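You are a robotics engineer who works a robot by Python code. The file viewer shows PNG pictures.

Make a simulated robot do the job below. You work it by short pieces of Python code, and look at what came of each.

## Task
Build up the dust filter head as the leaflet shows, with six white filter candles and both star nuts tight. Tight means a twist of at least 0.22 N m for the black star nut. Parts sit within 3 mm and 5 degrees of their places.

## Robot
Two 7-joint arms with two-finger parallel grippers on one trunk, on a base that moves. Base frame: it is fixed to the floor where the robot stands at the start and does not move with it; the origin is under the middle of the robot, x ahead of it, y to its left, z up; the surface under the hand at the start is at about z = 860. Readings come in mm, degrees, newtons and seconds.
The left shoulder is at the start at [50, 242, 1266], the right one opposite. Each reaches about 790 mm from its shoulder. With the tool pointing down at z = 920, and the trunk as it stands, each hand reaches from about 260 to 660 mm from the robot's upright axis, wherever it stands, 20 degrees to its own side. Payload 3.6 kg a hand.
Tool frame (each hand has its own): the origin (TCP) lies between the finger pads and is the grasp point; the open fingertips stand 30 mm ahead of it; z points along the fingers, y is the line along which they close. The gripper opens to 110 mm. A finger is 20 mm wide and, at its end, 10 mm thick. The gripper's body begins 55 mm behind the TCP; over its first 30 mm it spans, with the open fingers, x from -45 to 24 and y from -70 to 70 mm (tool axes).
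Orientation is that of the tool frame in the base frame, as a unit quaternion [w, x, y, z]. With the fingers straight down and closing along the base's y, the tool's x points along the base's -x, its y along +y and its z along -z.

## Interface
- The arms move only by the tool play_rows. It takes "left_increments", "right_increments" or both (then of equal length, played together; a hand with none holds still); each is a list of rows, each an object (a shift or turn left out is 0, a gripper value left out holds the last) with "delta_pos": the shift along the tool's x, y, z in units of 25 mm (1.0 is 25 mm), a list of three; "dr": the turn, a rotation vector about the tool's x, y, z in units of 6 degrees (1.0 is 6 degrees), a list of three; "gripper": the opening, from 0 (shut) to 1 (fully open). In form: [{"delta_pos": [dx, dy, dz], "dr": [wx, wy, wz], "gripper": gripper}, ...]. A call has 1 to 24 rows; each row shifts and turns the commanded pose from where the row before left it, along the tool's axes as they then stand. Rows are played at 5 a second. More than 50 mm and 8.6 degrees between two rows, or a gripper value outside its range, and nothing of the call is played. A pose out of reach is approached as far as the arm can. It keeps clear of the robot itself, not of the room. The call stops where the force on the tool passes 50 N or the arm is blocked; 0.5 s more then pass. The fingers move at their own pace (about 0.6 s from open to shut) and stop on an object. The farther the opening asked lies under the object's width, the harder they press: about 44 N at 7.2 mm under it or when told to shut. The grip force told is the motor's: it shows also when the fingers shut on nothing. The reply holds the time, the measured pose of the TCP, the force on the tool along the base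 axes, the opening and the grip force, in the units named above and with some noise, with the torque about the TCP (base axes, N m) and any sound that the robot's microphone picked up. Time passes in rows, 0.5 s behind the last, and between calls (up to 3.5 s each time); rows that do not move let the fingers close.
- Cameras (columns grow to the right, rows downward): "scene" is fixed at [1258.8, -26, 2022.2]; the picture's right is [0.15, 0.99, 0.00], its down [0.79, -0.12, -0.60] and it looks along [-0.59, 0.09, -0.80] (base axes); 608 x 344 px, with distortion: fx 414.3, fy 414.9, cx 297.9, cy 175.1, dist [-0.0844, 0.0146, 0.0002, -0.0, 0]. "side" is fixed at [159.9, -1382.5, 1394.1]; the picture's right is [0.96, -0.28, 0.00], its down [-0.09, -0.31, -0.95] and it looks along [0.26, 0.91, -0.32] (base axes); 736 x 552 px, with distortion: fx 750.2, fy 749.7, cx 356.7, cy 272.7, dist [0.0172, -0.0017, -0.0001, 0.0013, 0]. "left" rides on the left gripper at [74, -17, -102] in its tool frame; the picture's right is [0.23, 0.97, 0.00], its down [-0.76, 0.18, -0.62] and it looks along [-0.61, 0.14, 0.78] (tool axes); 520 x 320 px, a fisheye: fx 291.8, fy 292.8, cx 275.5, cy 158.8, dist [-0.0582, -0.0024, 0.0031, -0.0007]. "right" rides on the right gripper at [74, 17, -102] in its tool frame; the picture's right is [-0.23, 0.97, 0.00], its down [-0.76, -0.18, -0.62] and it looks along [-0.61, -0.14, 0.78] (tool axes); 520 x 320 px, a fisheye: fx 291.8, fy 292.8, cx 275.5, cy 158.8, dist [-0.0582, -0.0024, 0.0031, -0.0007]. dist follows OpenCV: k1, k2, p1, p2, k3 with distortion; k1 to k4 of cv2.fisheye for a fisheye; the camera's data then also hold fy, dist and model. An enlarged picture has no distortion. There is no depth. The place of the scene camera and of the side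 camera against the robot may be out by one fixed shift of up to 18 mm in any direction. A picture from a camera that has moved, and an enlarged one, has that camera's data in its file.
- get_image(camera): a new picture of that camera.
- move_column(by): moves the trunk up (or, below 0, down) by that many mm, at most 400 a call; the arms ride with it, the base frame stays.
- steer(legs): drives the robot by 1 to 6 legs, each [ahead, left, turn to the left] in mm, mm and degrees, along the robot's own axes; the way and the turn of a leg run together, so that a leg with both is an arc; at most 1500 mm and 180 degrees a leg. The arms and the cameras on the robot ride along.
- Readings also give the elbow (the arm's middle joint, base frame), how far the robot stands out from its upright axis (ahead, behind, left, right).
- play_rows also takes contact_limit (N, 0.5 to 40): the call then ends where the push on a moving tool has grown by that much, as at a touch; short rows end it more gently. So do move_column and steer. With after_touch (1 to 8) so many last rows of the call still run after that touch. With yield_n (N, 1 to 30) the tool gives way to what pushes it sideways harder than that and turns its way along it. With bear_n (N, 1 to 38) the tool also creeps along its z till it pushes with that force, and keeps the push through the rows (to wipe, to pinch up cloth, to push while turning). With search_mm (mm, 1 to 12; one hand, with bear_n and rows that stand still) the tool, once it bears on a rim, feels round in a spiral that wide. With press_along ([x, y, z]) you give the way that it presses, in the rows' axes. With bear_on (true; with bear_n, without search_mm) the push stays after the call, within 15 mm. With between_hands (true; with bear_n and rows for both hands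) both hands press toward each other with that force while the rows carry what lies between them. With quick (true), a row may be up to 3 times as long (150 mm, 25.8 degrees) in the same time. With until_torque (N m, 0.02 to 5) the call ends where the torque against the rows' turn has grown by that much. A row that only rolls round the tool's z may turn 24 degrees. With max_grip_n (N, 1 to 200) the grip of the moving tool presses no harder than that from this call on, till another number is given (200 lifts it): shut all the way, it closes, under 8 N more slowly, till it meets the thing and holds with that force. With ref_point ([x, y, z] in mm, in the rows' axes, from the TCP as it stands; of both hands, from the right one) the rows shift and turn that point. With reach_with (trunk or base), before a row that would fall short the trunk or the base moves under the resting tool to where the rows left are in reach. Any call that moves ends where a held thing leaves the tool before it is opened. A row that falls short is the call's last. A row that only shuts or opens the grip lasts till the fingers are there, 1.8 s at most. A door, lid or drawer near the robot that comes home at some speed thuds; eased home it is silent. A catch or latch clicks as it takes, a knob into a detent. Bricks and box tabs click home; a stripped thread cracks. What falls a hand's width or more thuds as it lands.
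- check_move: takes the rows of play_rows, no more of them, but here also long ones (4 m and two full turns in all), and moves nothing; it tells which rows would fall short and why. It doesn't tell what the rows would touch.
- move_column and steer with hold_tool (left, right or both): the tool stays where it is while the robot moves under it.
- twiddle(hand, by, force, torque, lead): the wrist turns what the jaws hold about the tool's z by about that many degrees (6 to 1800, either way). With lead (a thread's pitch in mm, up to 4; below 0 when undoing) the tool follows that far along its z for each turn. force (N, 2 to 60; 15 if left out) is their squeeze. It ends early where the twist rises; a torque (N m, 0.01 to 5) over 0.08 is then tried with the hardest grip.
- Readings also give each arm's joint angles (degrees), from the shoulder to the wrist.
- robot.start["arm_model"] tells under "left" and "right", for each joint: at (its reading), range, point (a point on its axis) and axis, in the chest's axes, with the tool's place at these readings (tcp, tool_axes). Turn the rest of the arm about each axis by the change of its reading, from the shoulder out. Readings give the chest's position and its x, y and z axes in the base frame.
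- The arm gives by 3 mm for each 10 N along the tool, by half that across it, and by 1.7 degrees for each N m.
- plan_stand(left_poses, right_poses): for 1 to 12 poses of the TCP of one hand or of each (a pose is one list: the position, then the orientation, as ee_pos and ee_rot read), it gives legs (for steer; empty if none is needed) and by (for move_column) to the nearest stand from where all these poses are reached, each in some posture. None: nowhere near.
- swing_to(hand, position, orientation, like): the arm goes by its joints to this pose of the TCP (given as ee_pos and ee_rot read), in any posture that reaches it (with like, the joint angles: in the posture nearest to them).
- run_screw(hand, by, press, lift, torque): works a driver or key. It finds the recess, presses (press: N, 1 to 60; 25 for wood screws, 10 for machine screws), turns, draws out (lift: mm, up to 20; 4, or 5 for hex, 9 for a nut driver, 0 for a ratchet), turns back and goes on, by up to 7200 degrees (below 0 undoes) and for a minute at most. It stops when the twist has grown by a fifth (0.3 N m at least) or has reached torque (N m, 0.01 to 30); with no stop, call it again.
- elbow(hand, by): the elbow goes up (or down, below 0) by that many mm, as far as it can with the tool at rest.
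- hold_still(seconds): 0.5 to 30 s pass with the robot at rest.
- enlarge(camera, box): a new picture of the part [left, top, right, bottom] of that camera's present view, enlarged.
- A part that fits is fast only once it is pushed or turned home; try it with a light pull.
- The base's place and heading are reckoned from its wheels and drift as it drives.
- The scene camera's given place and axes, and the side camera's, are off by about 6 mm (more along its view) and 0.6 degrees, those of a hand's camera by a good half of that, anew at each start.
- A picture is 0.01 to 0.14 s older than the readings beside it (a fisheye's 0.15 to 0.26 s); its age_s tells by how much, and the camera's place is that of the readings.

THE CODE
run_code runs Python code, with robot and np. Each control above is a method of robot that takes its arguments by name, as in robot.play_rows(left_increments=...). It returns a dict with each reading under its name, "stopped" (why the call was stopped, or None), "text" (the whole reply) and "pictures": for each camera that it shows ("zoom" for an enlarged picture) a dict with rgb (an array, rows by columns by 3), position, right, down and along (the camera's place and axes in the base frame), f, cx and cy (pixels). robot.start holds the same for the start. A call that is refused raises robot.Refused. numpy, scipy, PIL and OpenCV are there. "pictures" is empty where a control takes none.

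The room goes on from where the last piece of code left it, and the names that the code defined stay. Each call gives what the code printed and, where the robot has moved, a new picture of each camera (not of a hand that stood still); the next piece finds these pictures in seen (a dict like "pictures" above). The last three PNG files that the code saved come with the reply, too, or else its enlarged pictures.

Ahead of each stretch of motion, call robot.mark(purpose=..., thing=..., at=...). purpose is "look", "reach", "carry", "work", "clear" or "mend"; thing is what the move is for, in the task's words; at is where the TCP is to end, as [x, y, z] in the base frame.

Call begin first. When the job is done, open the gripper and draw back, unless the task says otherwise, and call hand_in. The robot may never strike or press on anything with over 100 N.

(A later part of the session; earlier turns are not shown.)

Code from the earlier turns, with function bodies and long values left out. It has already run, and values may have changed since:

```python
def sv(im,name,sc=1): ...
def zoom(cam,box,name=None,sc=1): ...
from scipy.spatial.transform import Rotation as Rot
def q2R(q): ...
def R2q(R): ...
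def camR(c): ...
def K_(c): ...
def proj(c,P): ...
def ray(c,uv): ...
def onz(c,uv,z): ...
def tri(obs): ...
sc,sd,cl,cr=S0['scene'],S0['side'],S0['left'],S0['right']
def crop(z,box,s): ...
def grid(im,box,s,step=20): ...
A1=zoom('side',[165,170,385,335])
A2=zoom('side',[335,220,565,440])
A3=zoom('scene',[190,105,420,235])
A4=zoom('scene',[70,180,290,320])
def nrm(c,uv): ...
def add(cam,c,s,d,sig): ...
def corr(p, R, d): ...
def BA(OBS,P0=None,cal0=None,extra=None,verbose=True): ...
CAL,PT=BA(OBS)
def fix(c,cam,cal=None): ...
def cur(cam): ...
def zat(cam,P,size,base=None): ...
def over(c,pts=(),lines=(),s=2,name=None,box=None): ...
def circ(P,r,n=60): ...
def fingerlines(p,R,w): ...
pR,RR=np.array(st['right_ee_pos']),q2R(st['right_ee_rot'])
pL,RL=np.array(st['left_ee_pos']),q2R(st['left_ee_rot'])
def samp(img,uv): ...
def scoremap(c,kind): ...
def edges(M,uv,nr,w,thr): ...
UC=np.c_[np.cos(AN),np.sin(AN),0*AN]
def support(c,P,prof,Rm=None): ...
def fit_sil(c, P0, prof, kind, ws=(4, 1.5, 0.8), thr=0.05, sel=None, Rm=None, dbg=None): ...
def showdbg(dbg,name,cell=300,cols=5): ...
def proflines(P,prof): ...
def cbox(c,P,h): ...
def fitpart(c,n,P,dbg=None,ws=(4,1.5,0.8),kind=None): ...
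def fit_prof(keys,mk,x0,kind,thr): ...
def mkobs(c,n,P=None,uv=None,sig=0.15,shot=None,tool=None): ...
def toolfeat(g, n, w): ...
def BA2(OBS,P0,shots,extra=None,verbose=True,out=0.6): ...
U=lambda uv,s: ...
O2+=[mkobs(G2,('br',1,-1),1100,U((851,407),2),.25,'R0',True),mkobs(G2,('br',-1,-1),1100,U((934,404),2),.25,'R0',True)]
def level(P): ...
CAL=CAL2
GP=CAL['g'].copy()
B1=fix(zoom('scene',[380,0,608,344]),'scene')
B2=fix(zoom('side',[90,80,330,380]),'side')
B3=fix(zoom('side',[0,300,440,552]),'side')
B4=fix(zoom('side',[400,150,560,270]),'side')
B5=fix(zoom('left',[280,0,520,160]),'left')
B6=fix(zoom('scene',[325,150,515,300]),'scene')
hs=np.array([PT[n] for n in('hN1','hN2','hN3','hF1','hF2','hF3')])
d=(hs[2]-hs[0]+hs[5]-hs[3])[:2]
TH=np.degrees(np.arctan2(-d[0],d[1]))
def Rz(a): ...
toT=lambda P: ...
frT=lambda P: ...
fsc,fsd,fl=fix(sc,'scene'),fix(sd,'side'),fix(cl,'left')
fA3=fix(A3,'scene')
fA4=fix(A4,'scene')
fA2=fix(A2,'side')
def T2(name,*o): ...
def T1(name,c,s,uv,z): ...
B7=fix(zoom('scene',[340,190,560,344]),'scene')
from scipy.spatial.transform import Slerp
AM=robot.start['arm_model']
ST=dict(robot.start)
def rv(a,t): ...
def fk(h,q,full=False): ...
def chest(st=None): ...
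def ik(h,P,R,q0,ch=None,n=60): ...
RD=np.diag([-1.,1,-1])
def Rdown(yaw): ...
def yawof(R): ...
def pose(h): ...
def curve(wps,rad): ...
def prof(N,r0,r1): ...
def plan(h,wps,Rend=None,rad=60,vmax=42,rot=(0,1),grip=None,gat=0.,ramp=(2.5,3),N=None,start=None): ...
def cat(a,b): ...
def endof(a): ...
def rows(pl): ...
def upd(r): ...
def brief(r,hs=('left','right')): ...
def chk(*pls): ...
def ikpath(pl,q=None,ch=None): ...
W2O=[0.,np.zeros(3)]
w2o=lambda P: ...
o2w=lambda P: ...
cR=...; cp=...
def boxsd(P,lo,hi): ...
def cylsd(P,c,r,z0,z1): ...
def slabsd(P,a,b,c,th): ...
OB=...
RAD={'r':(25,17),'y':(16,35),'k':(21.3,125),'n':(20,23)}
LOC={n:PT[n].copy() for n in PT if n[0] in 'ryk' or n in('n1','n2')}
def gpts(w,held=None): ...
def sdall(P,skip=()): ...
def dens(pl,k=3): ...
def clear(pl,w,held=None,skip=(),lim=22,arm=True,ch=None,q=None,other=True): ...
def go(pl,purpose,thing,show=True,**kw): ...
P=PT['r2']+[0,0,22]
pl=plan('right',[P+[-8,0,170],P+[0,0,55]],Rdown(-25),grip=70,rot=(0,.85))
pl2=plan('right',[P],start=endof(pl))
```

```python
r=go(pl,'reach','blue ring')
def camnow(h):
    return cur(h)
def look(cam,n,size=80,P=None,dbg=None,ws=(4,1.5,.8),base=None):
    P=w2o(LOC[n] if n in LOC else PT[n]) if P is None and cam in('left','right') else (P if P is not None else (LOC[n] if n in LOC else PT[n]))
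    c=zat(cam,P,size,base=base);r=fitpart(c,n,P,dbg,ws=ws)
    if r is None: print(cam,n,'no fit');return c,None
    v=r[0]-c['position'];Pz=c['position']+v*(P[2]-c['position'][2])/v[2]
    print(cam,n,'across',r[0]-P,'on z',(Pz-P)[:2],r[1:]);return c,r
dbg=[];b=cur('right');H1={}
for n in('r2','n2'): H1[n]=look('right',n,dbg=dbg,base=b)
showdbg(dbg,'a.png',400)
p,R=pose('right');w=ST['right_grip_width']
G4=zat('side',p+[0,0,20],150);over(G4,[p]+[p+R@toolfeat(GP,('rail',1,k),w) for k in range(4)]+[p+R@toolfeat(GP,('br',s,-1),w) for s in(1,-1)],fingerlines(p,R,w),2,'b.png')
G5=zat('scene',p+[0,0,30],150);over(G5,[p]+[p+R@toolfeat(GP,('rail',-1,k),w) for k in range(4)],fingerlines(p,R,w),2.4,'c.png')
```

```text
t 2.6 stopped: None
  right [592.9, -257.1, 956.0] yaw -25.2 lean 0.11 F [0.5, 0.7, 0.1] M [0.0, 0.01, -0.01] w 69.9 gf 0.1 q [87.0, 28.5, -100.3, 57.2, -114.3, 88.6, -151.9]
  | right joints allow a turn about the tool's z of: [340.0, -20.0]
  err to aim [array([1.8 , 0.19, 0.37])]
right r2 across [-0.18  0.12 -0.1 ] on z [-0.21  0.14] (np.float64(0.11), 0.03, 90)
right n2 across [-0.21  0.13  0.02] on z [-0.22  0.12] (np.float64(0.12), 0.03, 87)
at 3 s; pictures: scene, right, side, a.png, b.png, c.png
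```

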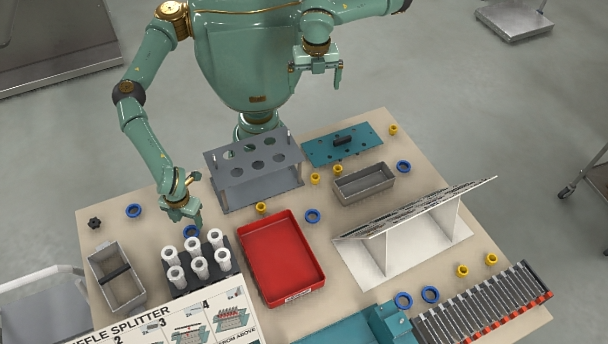

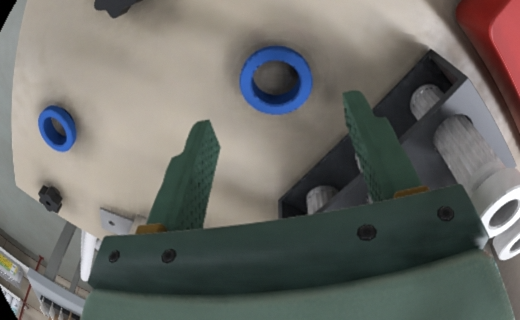

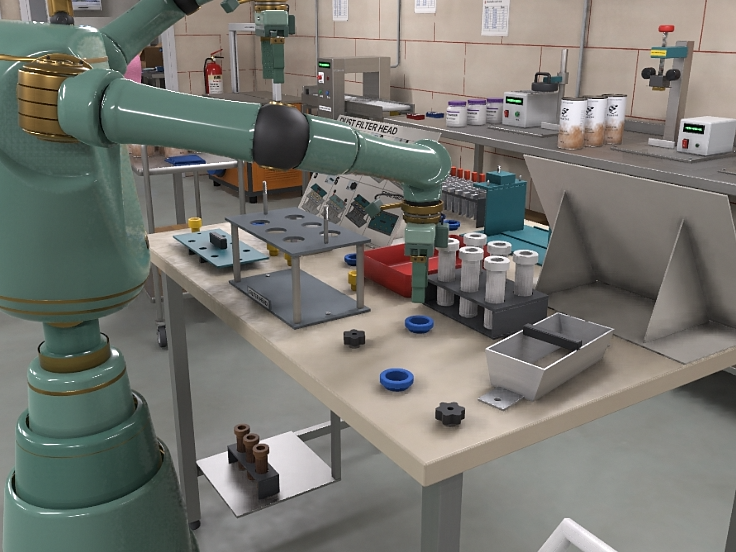

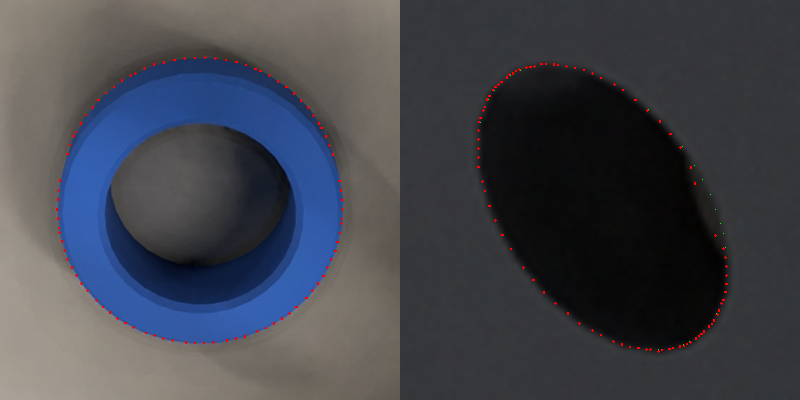

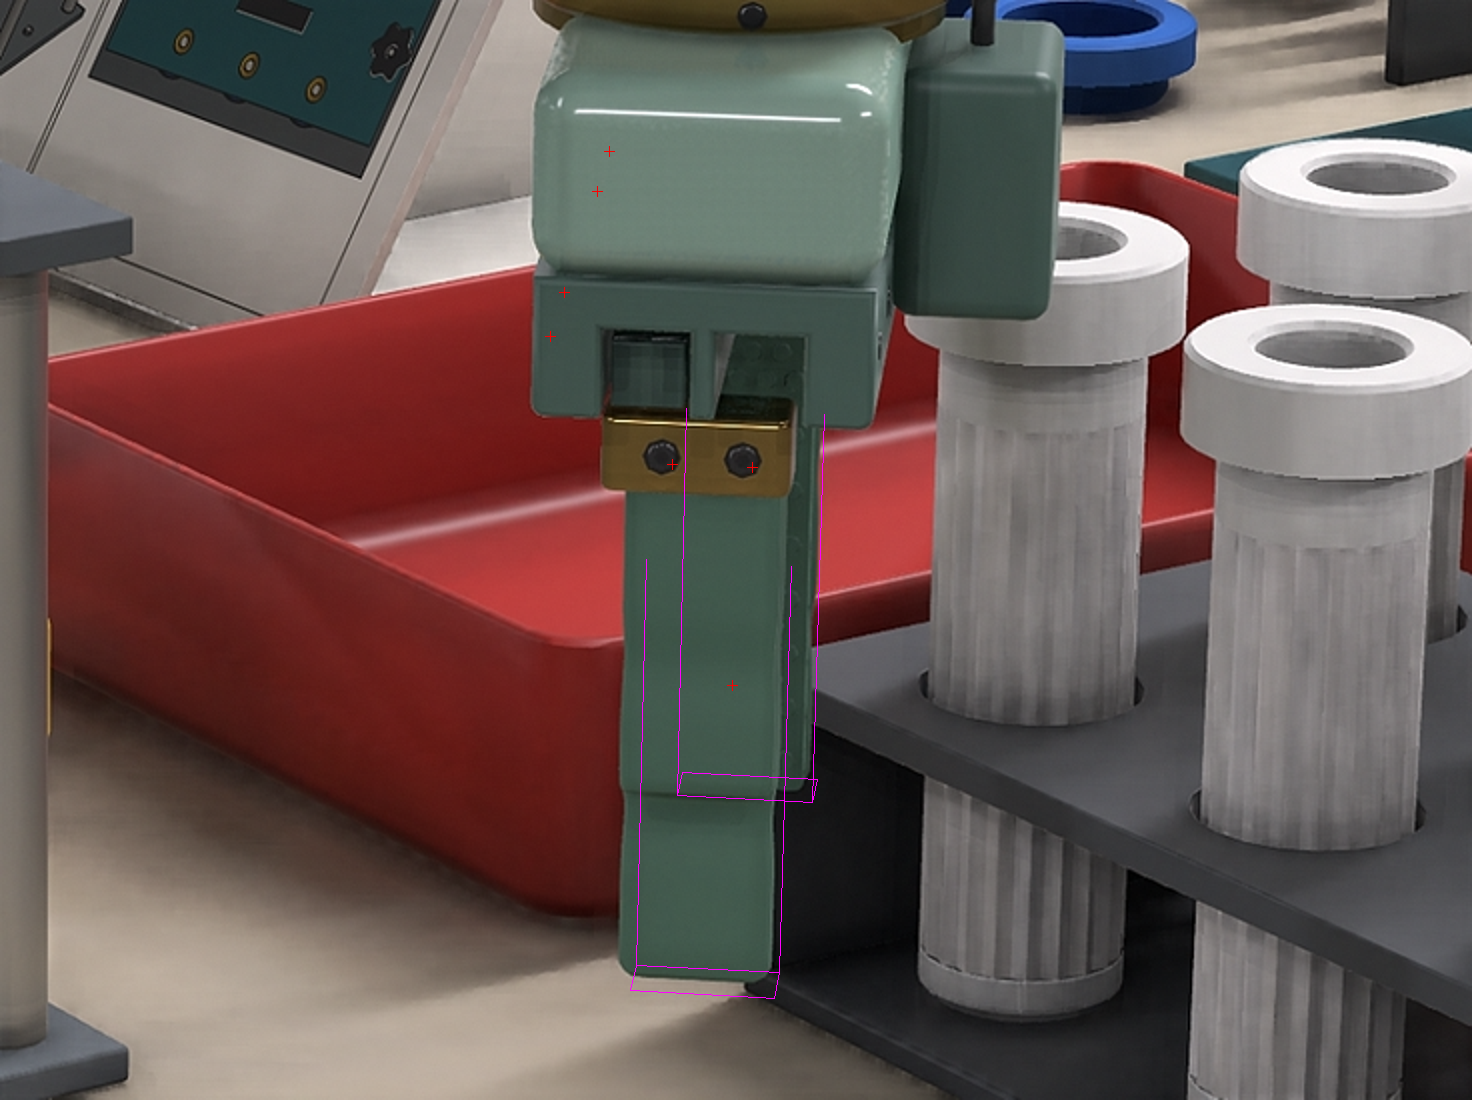

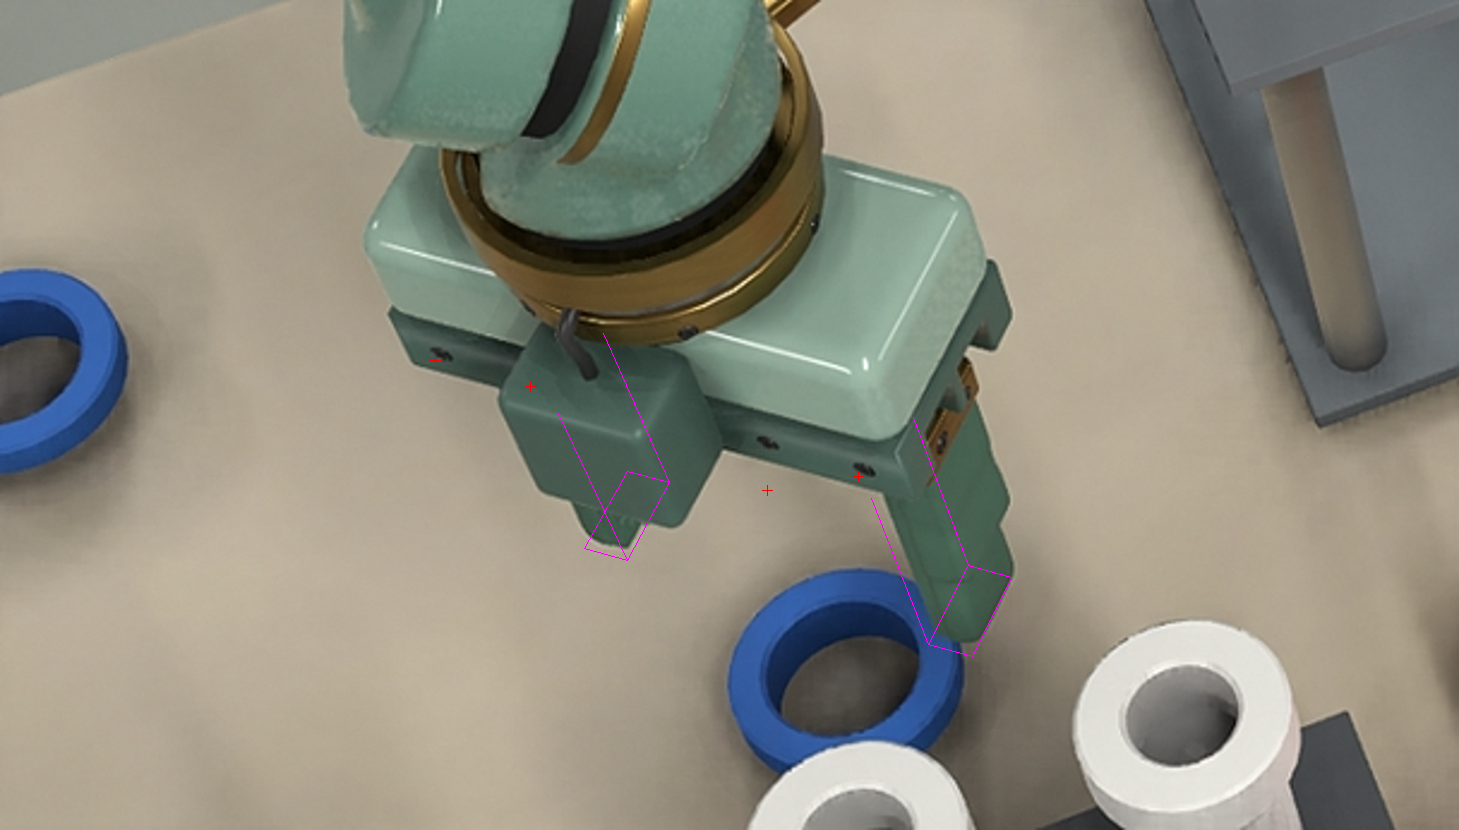

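```python
def camintool(c,p,R): return R.T@(np.array(c['position'])-p), camR(c)@R
for nm,c,p,R in [('R0',cr,pR,RR),('L0',cl,pL,RL),('R1 reply',r['pictures']['right'],*pose('right')),('R1 now',cur('right'),*pose('right'))]:
    a,b=camintool(c,p,R);print(nm,c['position'],a,np.round(b,4).ravel().tolist())
cp,cR=chest();print(cp+cR@fk('right',ST['right_joint angles'])[0],ST['chest position'],ST['robot x, y, heading'],ST['left_ee_pos'])
print(cur('left')['position'])
print(r['text'])
```

```text
Traceback (most recent call last):
  File "code20", line 3, in <module>
    for nm,c,p,R in [('R0',cr,pR,RR),('L0',cl,pL,RL),('R1 reply',r['pictures']['right'],*pose('right')),('R1 now',cur('right'),*pose('right'))]:
                                                                 ~~~~~~~~~~~~~^^^^^^^^^
KeyError: 'right'
at 3 s; pictures: none, as the robot has not moved
```

```python
print(r['pictures'].keys())
for nm,c,p,R in [('R0',cr,pR,RR),('L0',cl,pL,RL),('R1 seen',seen['right'],*pose('right')),('R1 now',cur('right'),*pose('right')),('L now',cur('left'),*pose('left'))]:
    a,b=camintool(c,p,R);print(nm,c['position'],a,np.round(b,4).ravel().tolist())
print(b['position'] if isinstance(b,dict) else '',H1['r2'][0]['raw'][0])
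cp,cR=chest();print(cp+cR@fk('right',ST['right_joint angles'])[0],ST['chest position'],ST['robot x, y, heading'],ST['left_ee_pos'])
print(r['text'])
```

```text
dict_keys([])
R0 [ 371.4 -244.4 1295.8] [  73.7    17.3  -100.75] [-0.2276, 0.9738, -0.0006, -0.7617, -0.1784, -0.6229, -0.6067, -0.1413, 0.7823]
L0 [ 348.1  129.4 1386.8] [  74.93  -16.95 -100.6 ] [0.2261, 0.9741, -0.0003, -0.7622, 0.1767, -0.6228, -0.6066, 0.141, 0.7824]
R1 seen [ 531.4 -208.9 1057.3] [  76.21   17.65 -101.23] [-0.2254, 0.9743, 0.0014, -0.7615, -0.1752, -0.624, -0.6077, -0.1417, 0.7814]
R1 now [ 531.4 -208.9 1057.3] [  76.21   17.65 -101.23] [-0.2254, 0.9743, 0.0014, -0.7615, -0.1752, -0.624, -0.6077, -0.1417, 0.7814]
L now [ 348.1  129.6 1386.8] [  74.93  -16.95 -100.8 ] [0.2261, 0.9741, -0.0004, -0.7625, 0.1767, -0.6224, -0.6062, 0.141, 0.7827]
 [ 531.4 -208.9 1057.3]
[ 591.65 -256.11  956.61] [30.7, -0.1, 1268.7] [-2.7, 2.5, 0.1] [423.0, 146.7, 1286.0]
clock: 2.6
left_ee_pos: [423.0, 146.7, 1286.0]
left_ee_rot: [0.0, -0.001, 1.0, 0.0]
left_contact_force: [0.0, -0.9, 0.3]
left_moment: [-0.01, 0.02, 0.02]
left_grip_width: 110.1
left_gripper_force: 0.0
left_joint angles: [132.0, 33.6, -100.4, 98.1, 162.1, -119.0, 103.8]
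left_elbow: [275.1, 392.0, 1425.4]
right_ee_pos: [592.9, -257.1, 956.0]
right_ee_rot: [0.0, 0.218, 0.976, 0.001]
right_contact_force: [0.5, 0.7, 0.1]
right_moment: [0.0, 0.01, -0.01]
right_grip_width: 69.9
right_gripper_force: 0.1
right_joint angles: [87.0, 28.5, -100.3, 57.2, -114.3, 88.6, -151.9]
right_elbow: [334.0, -364.0, 1222.4]
right joints allow a turn about the tool's z of: [340.0, -20.0]
trunk travel left (down, up): [-381.0, 382.0]
robot x, y, heading: [-2.7, 2.5, 0.1]
stands out: [640.0, 270.0, 459.0, 435.0]
chest position: [30.7, -0.1, 1268.7]
chest axes: [[0.9964, 0.0, -0.085], [0.0, 1.0, 0.0], [0.085, 0.0, 0.9964]]
at 3 s; pictures: none, as the robot has not moved
```

```python
r=upd(robot.hold_still(seconds=0.5));brief(r)
c=cur('right');print(c['position'],camintool(c,*pose('right'))[0])
```

```text
t 3.2 stopped: None
  left [422.9, 146.6, 1286.0] yaw 0.1 lean 0.00 F [-0.4, 1.4, -0.3] M [0.02, -0.01, 0.01] w 110.1 gf 0.0 q [132.0, 33.6, -100.4, 98.1, 162.1, -119.0, 103.8]
  right [593.4, -257.2, 956.4] yaw -25.2 lean 0.11 F [-0.4, 0.8, 0.2] M [0.0, -0.01, 0.02] w 69.9 gf 0.0 q [87.1, 28.5, -100.3, 57.1, -114.2, 88.7, -152.0]
[ 531.7 -208.9 1057.7] [  76.19   17.5  -101.44]
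at 3 s; pictures: scene, side
```

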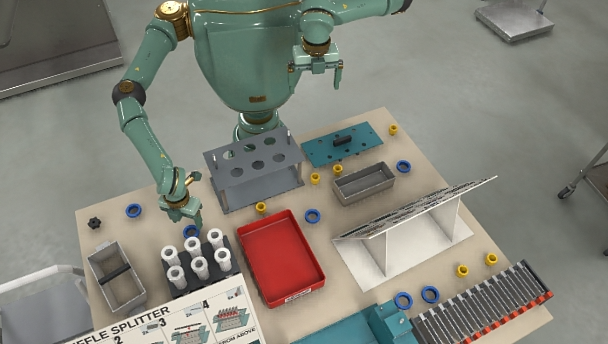

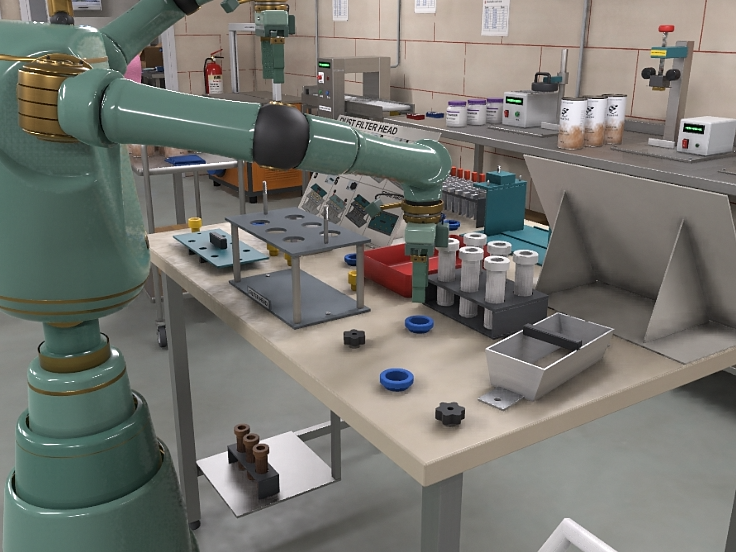

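```python
def mount(h):
    s=1 if h=='right' else -1
    M=np.array([[-0.2267*s,0.9740,0],[-0.7620,-0.1773*s,-0.6229],[-0.6067,-0.1412*s,0.7823]]);U_,_,V=np.linalg.svd(M)
    return np.array([74.02,17.2*s,-101.75]),U_@V
def toolfromcam(h,c):
    p,R=c['raw'] if 'raw' in c else (np.array(c['position'],float),camR(c));t,M=mount(h);Rt=R.T@M;return p-Rt@t,Rt
def rpose(h): return np.array(ST[h+'_ee_pos'],float),q2R(ST[h+'_ee_rot'])
_PC={}
def pose(h):
    if _PC.get(h,(None,))[0]!=ST['clock']: _PC[h]=(ST['clock'],toolfromcam(h,cur(h)))
    p,R=_PC[h][1];return p.copy(),R.copy()
SHOTS={'L0':(*toolfromcam('left',cl),110.),'R0':(*toolfromcam('right',cr),110.),'R1':(*toolfromcam('right',H1['r2'][0]),69.9)}
for k,v in SHOTS.items(): print(k,v[0],yawof(v[1]))
for n,(c,r_) in H1.items(): O2.append(mkobs(c,n,r_[0],sig=0.1,shot='R1'))
O2+=[mkobs(G4,('br',1,-1),1200,U((662,457),2),.2,'R1',True),mkobs(G4,('br',-1,-1),1200,U((743,460),2),.2,'R1',True)]
for k,uv in {0:(441,354),2:(767,442),3:(864,469)}.items(): O2.append(mkobs(G5,('rail',-1,k),1200,U(uv,2.4),.3,'R1',True))
SHOTS['R1b']=(*pose('right'),69.9);b=cur('right')
for n in('r1','n1','kN3'):
    c,r_=look('right',n,base=b)
    if r_: O2.append(mkobs(c,n,r_[0],sig=0.2,shot='R1b'))
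CAL2,PT2=BA2(O2,PT,SHOTS,level,out=.4)
for n,p in PT2.items(): print(n,p,p-PT[n])
```

```text
L0 [ 422.08  146.73 1285.04] 0.07853247845139605
R0 [ 445.22 -261.61 1193.9 ] -0.05474286517943996
R1 [ 591.2  -255.88  955.59] -25.104914524766397
right r1 across [-0.49  0.06  0.04] on z [-0.5  0. ] (np.float64(0.05), 0.03, 90)
right n1 across [-0.37 -0.04  0.09] on z [-0.38 -0.22] (np.float64(0.07), 0.02, 90)
right kN3 across [-0.12  0.31 -0.08] on z [-0.29  0.26] (np.float64(0.2), 0.04, 57)
scene [ 0.87  1.41 -6.11 -2.94 -6.11  2.98] rms mm 0.06
side [-3.    2.94 -2.28  2.06  0.54 -3.04] rms mm 0.11
left [ 3.47  0.76  1.49  6.48  3.28 -3.1 ] rms mm 0.08
right [-1.91 -1.68 -4.79  3.81 -3.2   3.5 ] rms mm 0.02
shift [ -5.38  -1.28 -12.93] g [ 23.08  25.14  45.85 -66.37   5.45  15.75 -50.67] cost 18.9
 shot L0 [ 0.03 -0.1   0.07 -0.11 -0.13 -0.07]
 shot R0 [-0.16  0.11 -0.02 -0.16 -0.8   0.18]
 shot R1 [ 0.06  0.01 -0.04 -0.04  0.57  0.08]
 shot R1b [ 0.05 -0.02 -0.01 -0.06 -0.1   0.32]
  out side y1 None [-0.44 -0.42]
hF1 [ 474.48  -92.72 1001.61] [-0.33  0.23  0.29]
hF2 [ 455.22  -25.5  1001.62] [-0.31  0.18  0.3 ]
hF3 [ 435.9    41.47 1001.62] [-0.31  0.2   0.31]
hN1 [ 401.67 -113.55 1001.62] [-0.29  0.18  0.3 ]
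hN2 [ 382.32  -46.6  1001.62] [-0.31  0.17  0.3 ]
hN3 [ 363.03   20.52 1001.63] [-0.33  0.17  0.31]
kF1 [ 776.47 -276.81  990.63] [-0.23  0.28  0.26]
kF2 [ 758.22 -213.58  990.63] [-0.25  0.26  0.27]
kF3 [ 740.1  -150.31  990.61] [-0.27  0.25  0.27]
kN1 [ 713.19 -295.04  990.6 ] [-0.23  0.27  0.26]
kN2 [ 694.97 -231.81  990.64] [-0.23  0.25  0.29]
kN3 [ 676.86 -168.48  990.6 ] [-0.26  0.25  0.28]
n1 [ 517.34 -567.43  884.07] [-0.19  0.28  0.26]
n2 [ 463.52 -291.85  884.1 ] [-0.24  0.22  0.27]
r1 [ 484.05 -445.49  878.92] [-0.25  0.25  0.29]
r2 [ 590.87 -257.    878.91] [-0.23  0.29  0.28]
r3 [587.41 127.6  878.92] [-0.34  0.28  0.3 ]
r4 [434.68 478.7  878.89] [-0.52  0.22  0.29]
r5 [900.72 336.62 878.9 ] [-0.41  0.26  0.29]
r6 [894.87 418.63 878.89] [-0.42  0.26  0.28]
y1 [541.92 -32.36 897.89] [-0.31  0.23  0.32]
y2 [450.59 159.36 897.89] [-0.4   0.22  0.32]
y3 [425.77 241.74 897.86] [-0.43  0.2   0.32]
y4 [269.48 486.47 897.89] [-0.54  0.24  0.33]
y5 [846.41 530.49 897.88] [-0.44  0.26  0.32]
y6 [824.8  633.03 897.88] [-0.47  0.28  0.32]
at 3 s; pictures: 160_zoom.png, 161_zoom.png, 162_zoom.png
```

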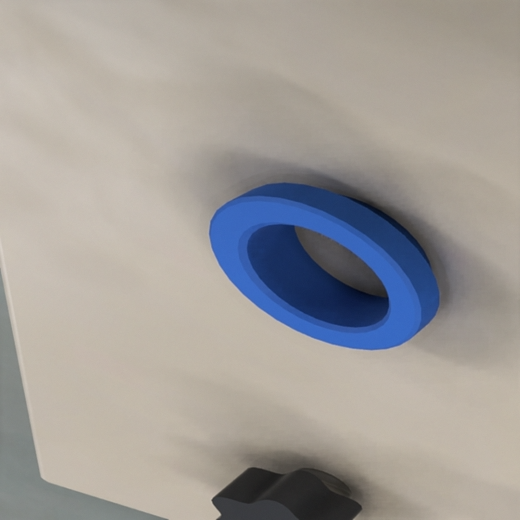

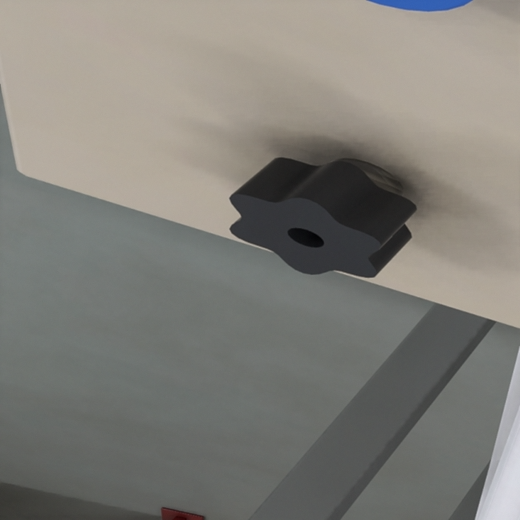

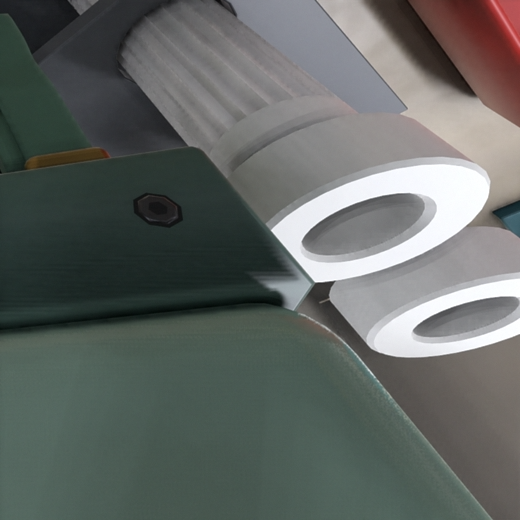

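```python
def adopt(cal,P):
    global CAL,GP
    CAL=cal;GP=cal['g'].copy()
    for n,p in P.items():
        if n in LOC and np.linalg.norm(LOC[n]-PT[n])<0.01: LOC[n]=p.copy()
        PT[n]=p.copy()
adopt(CAL2,PT2)
def still(pl,n,grip=None):
    e=endof(pl);return cat(pl,dict(h=pl['h'],P=np.array([e[0]]*(n+1)),R=np.array([e[1]]*(n+1)),G=[None]+[grip]*n))
def here(h):
    p,R=pose(h);return dict(h=h,P=np.array([p]),R=np.array([R]),G=[None])
TOP={'r':21.4}
def grasp(h,P,thing,yaw=None,force=25,N=4):
    R=pose(h)[1];yaw=yawof(R) if yaw is None else yaw
    pl=plan(h,[P],Rdown(yaw),N=N,ramp=(1,2.5));pl=still(still(pl,1),1,0)
    return go(pl,'reach',thing,max_grip_n=force)
r=grasp('right',LOC['r2']+[0,0,TOP['r']],'blue ring')
p,R=pose('right');dbg=[];c,f=look('right','r2',dbg=dbg);print('in tool',R.T@(f[0]-p))
c2,f2=look('side','r2',dbg=dbg);showdbg(dbg,'a.png',500)
```

```text
t 5.8 stopped: None
  right [592.7, -258.3, 902.0] yaw -25.2 lean 0.16 F [-0.1, 0.1, 0.2] M [0.01, 0.0, 0.01] w 48.2 gf 21.7 q [80.9, 25.1, -99.8, 49.5, -113.4, 82.9, -153.4]
  | right joints allow a turn about the tool's z of: [340.0, -20.0]
  err to aim [array([ 0.56, -1.37,  0.72])]
right r2 across [-0.44 -0.9   0.11] on z [-0.39 -0.94] (np.float64(0.08), 0.04, 85)
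in tool [ 1.08 -0.   22.01]
side r2 across [-0.08  0.1   0.15] on z [0.05 0.44] (np.float64(0.08), 0.04, 83)
at 6 s; pictures: scene, right, side, a.png
```

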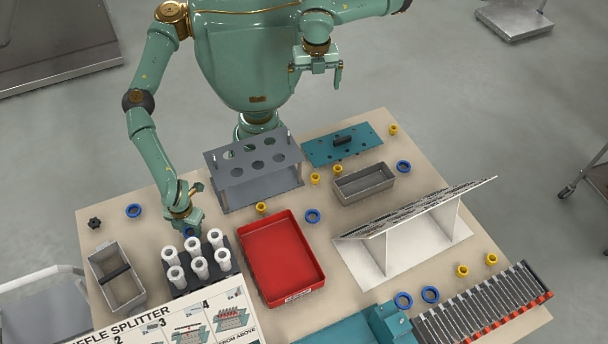

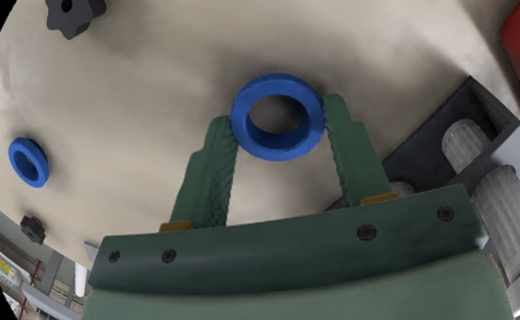

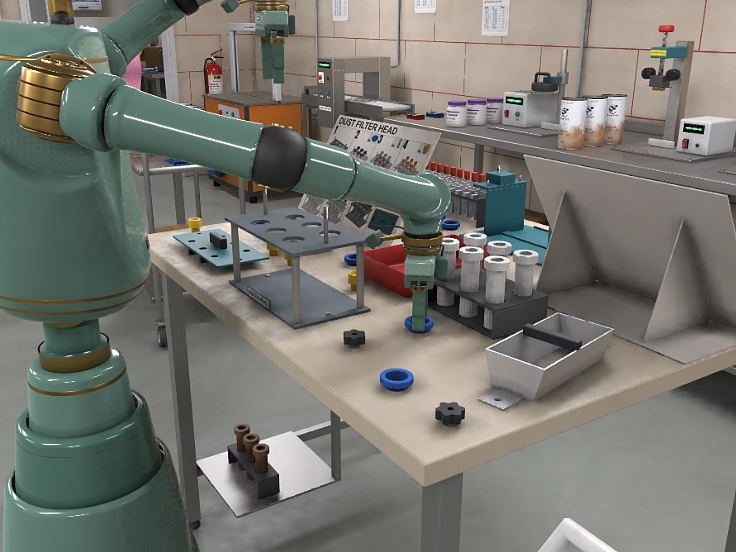

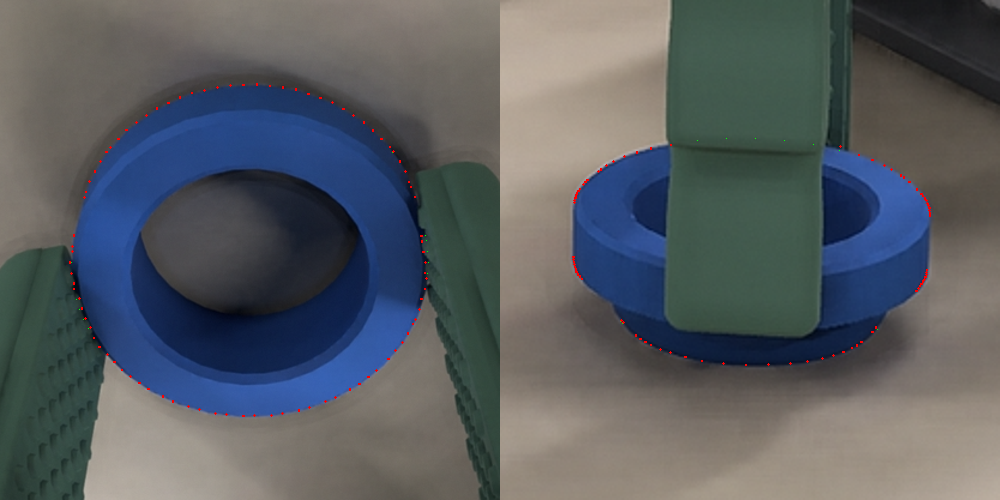

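```python
HELD={}
HELD['right']=('r2',R.T@(f[0]-p))
ZPL=PT['hF2'][2]
def tcpfor(h,Ptop,R): return np.array(Ptop)-R@HELD[h][1]
def heldgeo(h):
    n,o=HELD[h];r_,hh=RAD[n[0]];return (r_,hh,o[2])
h='right';p,R=pose(h);Re=Rdown(-25);T=tcpfor(h,w2o(PT['hF2'])+[0,0,16.8+8],Re)
pl=plan(h,[[p[0]-5,p[1]+5,T[2]+55],T+[0,0,55],T],Re,rad=[90,50])
clear(pl,48,heldgeo(h),skip=('r2',));print(chk(pl))
```

```text
q end [  96.   15.  -97.   92. -120.  101. -110.] ikerr 0.0
  rows 14 clear: [(0.4, 'held', 'table', 'row 0.0'), (8.1, 'held', 'frame', 'row 14.0'), (9.4, 'fing', 'table', 'row 0.0'), (17.1, 'fing', 'frame', 'row 14.0'), (72, 'hand', 'other hand', '')]
every row is in reach
at 6 s; pictures: scene, side
```

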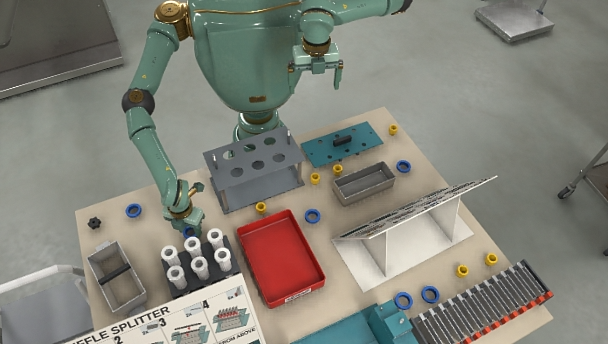

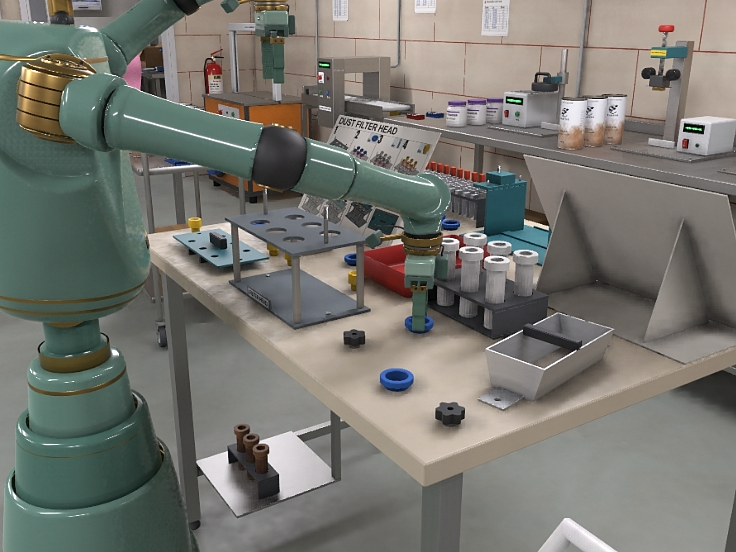

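```python
r=go(pl,'carry','blue ring')
def heldtop(h):
    p,R=pose(h);return p+R@HELD[h][1]
def measure_held(h,cams=('side','scene'),dbg=None,update=True):
    n,o=HELD[h];p,R=pose(h);P=p+R@o
    c=zat(h,P,75);f=fitpart(c,n,P,dbg,ws=(3,1.2,.7))
    v=R.T@(f[0]-c['position']);cp=R.T@(c['position']-p);o2=cp+v*(o[2]-cp[2])/v[2]
    print('held in tool',o2,'was',o,f[1:])
    if update: HELD[h]=(n,o2)
    P=o2w(p+R@HELD[h][1]);obs=[]
    for cam in cams:
        c=zat(cam,P,75);f=fitpart(c,n,P,dbg,ws=(3,1.2,.7))
        if f: print('  ',cam,'across',f[0]-P,f[1:]);obs.append((c,proj(c,f[0])[0]))
    if len(obs)==2: Pt,e=tri(obs);print('   fixed-camera top',Pt,'minus hand',Pt-P,e)
    return P
dbg=[];P=measure_held('right',dbg=dbg);print('to hole',PT['hF2']-P)
b=cur('right')
for n in('hN2','hN1','hN3'): look('right',n,dbg=dbg,base=b)
showdbg(dbg,'a.png',400,3)
```

```text
t 9.1 stopped: None
  right [455.3, -26.4, 1044.7] yaw -25.2 lean 0.16 F [-0.1, -0.1, 0.1] M [-0.01, -0.03, 0.0] w 48.2 gf 22.0 q [94.8, 15.7, -95.6, 92.0, -121.7, 101.7, -110.2]
  | right joints allow a turn about the tool's z of: [300.0, -60.0]
  err to aim [array([-1.96,  0.26, -4.18])]
held in tool [ 1.12 -0.   22.01] was [ 1.08 -0.   22.01] (np.float64(0.17), 0.04, 83)
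   side across [0.05 0.08 0.33] (np.float64(0.1), 0.03, 82)
   scene across [-0.36 -1.15  0.29] (np.float64(0.34), 0.08, 61)
   fixed-camera top [ 453.03  -26.36 1022.84] minus hand [-0.17 -1.13  0.6 ] [0.1, 0.1]
to hole [  2.01  -0.27 -20.62]
right hN2 across [ 0.2   0.78 -0.38] on z [0.22 0.95] (np.float64(-0.02), 0.09, 73)
right hN1 across [ 0.22  0.44 -0.39] on z [0.19 0.8 ] (np.float64(0.05), 0.07, 82)
right hN3 no fit
at 9 s; pictures: scene, right, side, a.png
```

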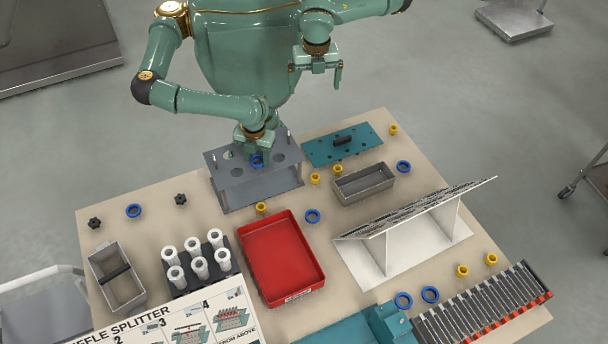

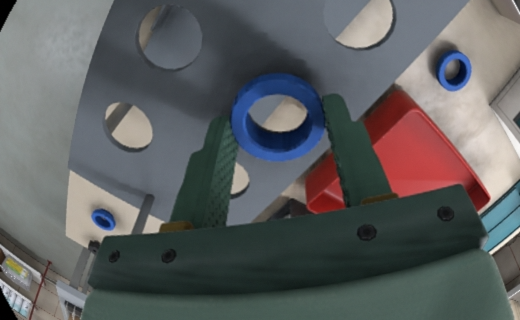

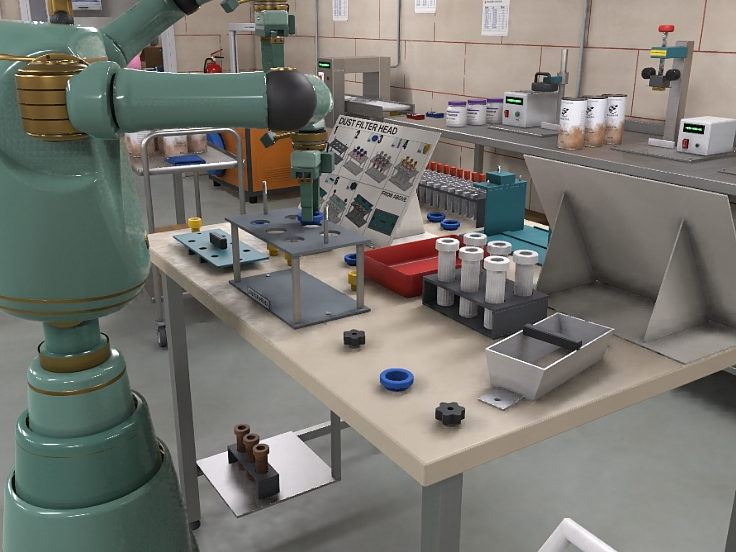

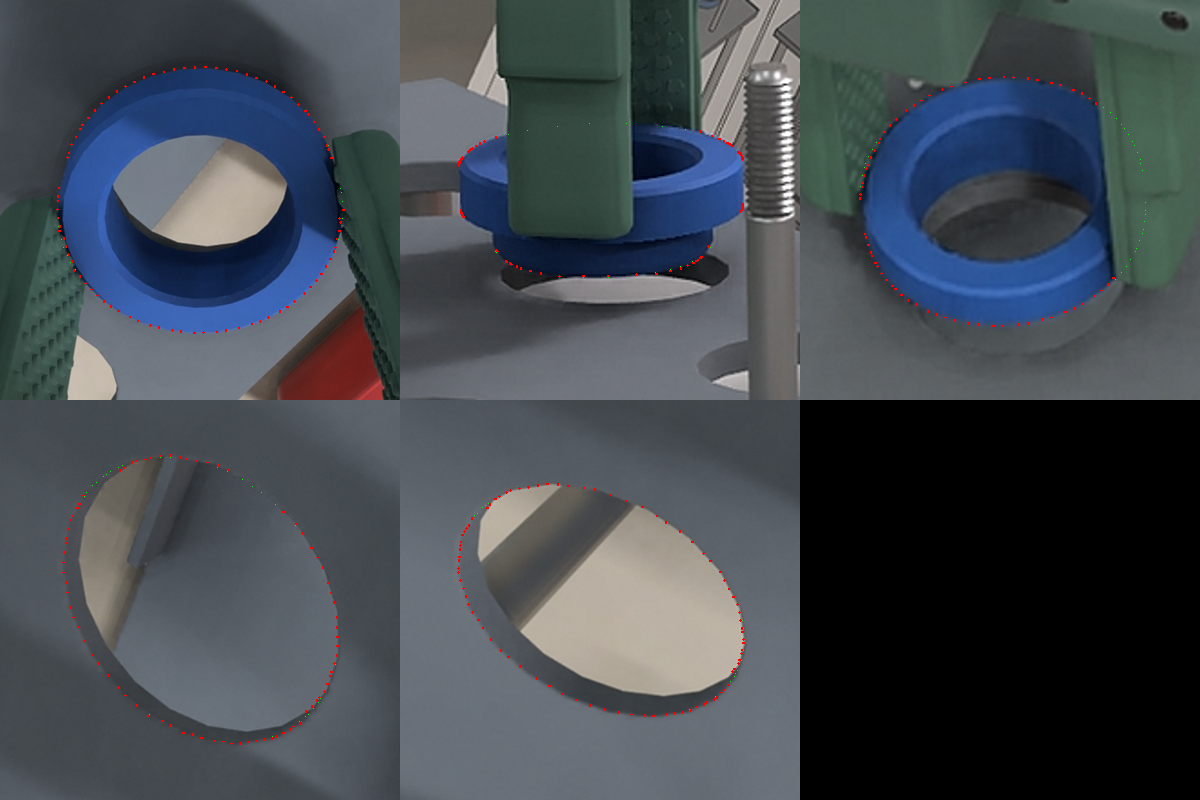

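```python
def insert(h,dxy,depth,thing,limit=8,pre=1.0,step=4.,purpose='carry'):
    p,R=pose(h);Re=Rdown(yawof(R));n=int(np.ceil((depth-pre)/step))
    P=[p,p+[dxy[0],dxy[1],-pre]]+[p+[dxy[0],dxy[1],-z] for z in np.linspace(pre,depth,n+1)[1:]]
    pl=dict(h=h,P=np.array(P),R=np.array([R]+[Re]*(len(P)-1)),G=[None]*len(P))
    return go(pl,purpose,thing,contact_limit=limit)
r=insert('right',(2.2,0.75),14,'blue ring',pre=0.5,step=3.5)
dbg=[];P=measure_held('right',dbg=dbg);print('to hole',PT['hF2']-P);showdbg(dbg,'a.png',450,3)
```

```text
t 10.4 stopped: None
  right [457.8, -24.7, 1033.9] yaw -25.1 lean 0.34 F [-2.7, -0.2, 1.7] M [-0.01, 0.09, 0.0] w 48.2 gf 22.1 q [93.6, 15.2, -96.3, 90.6, -122.1, 100.4, -110.4]
  | right joints allow a turn about the tool's z of: [300.0, -60.0]
  err to aim [array([-0.14,  0.74,  3.37])]
held in tool [ 1.09 -0.   22.01] was [ 1.12 -0.   22.01] (np.float64(0.22), 0.05, 82)
   side across [-0.17 -0.09 -0.48] (np.float64(-0.91), 0.08, 47)
   scene across [ 0.44 -1.67 -0.36] (np.float64(0.17), 0.05, 64)
   fixed-camera top [ 455.13  -25.28 1011.2 ] minus hand [-0.13 -1.52 -0.4 ] [0.4, 0.4]
to hole [-0.03 -1.75 -9.99]
at 10 s; pictures: scene, right, side, a.png
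```

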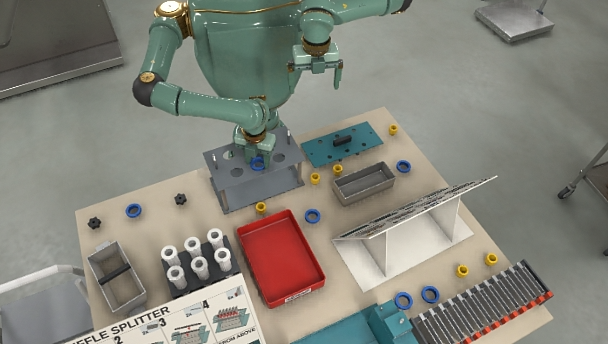

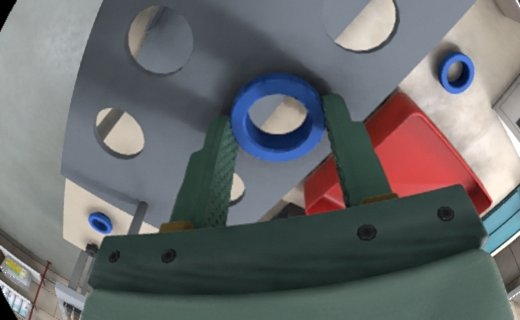

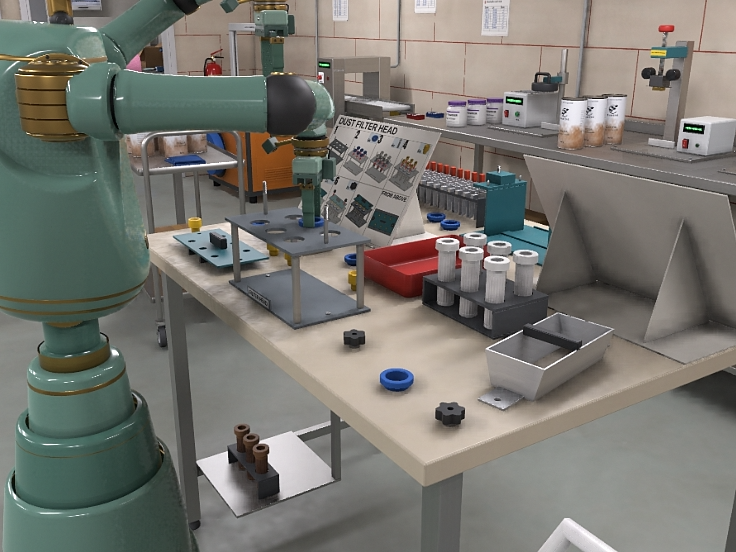

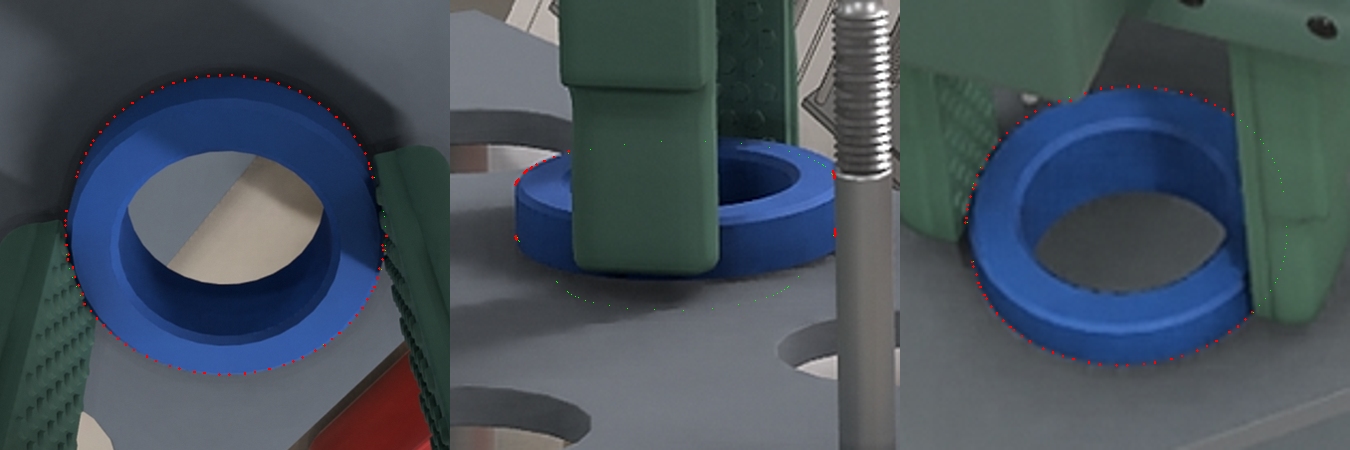

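```python
r=insert('right',(-0.3,0),3,'blue ring',pre=1.5,step=1.5,limit=6,purpose='work')
dbg=[];P=measure_held('right',dbg=dbg);print('to hole',PT['hF2']-P);showdbg(dbg,'a.png',450,3)
```

```text
t 11.6 stopped: stopped in row 2 (right hand): the force on the tool changed by as much as was asked; the commanded pose now lies on the row's line, as far along as the tool got
  right [457.7, -24.6, 1033.5] yaw -25.0 lean 0.26 F [-1.9, -0.5, 1.7] M [-0.03, 0.06, -0.02] w 48.2 gf 21.5 q [93.8, 15.2, -96.5, 91.0, -122.4, 100.4, -109.9]
  | right joints allow a turn about the tool's z of: [300.0, -60.0] / stopped in row 2 (right hand): the force on the tool changed by as much as was asked; the commanded pose now lies on the row's line, as far along as the tool got
  err to aim [array([-0.04, -0.17,  2.49])]
held in tool [ 1.1   0.   22.01] was [ 1.09 -0.   22.01] (np.float64(0.17), 0.03, 83)
   side across [-0.03 -0.05 -0.22] (np.float64(-0.88), 0.1, 50)
   scene across [ 0.51 -1.44 -0.42] (np.float64(0.27), 0.07, 64)
   fixed-camera top [ 455.16  -25.21 1010.88] minus hand [ 0.09 -1.28 -0.21] [0.5, 0.5]
to hole [ 0.15 -1.57 -9.47]
at 12 s; pictures: scene, side, a.png
```

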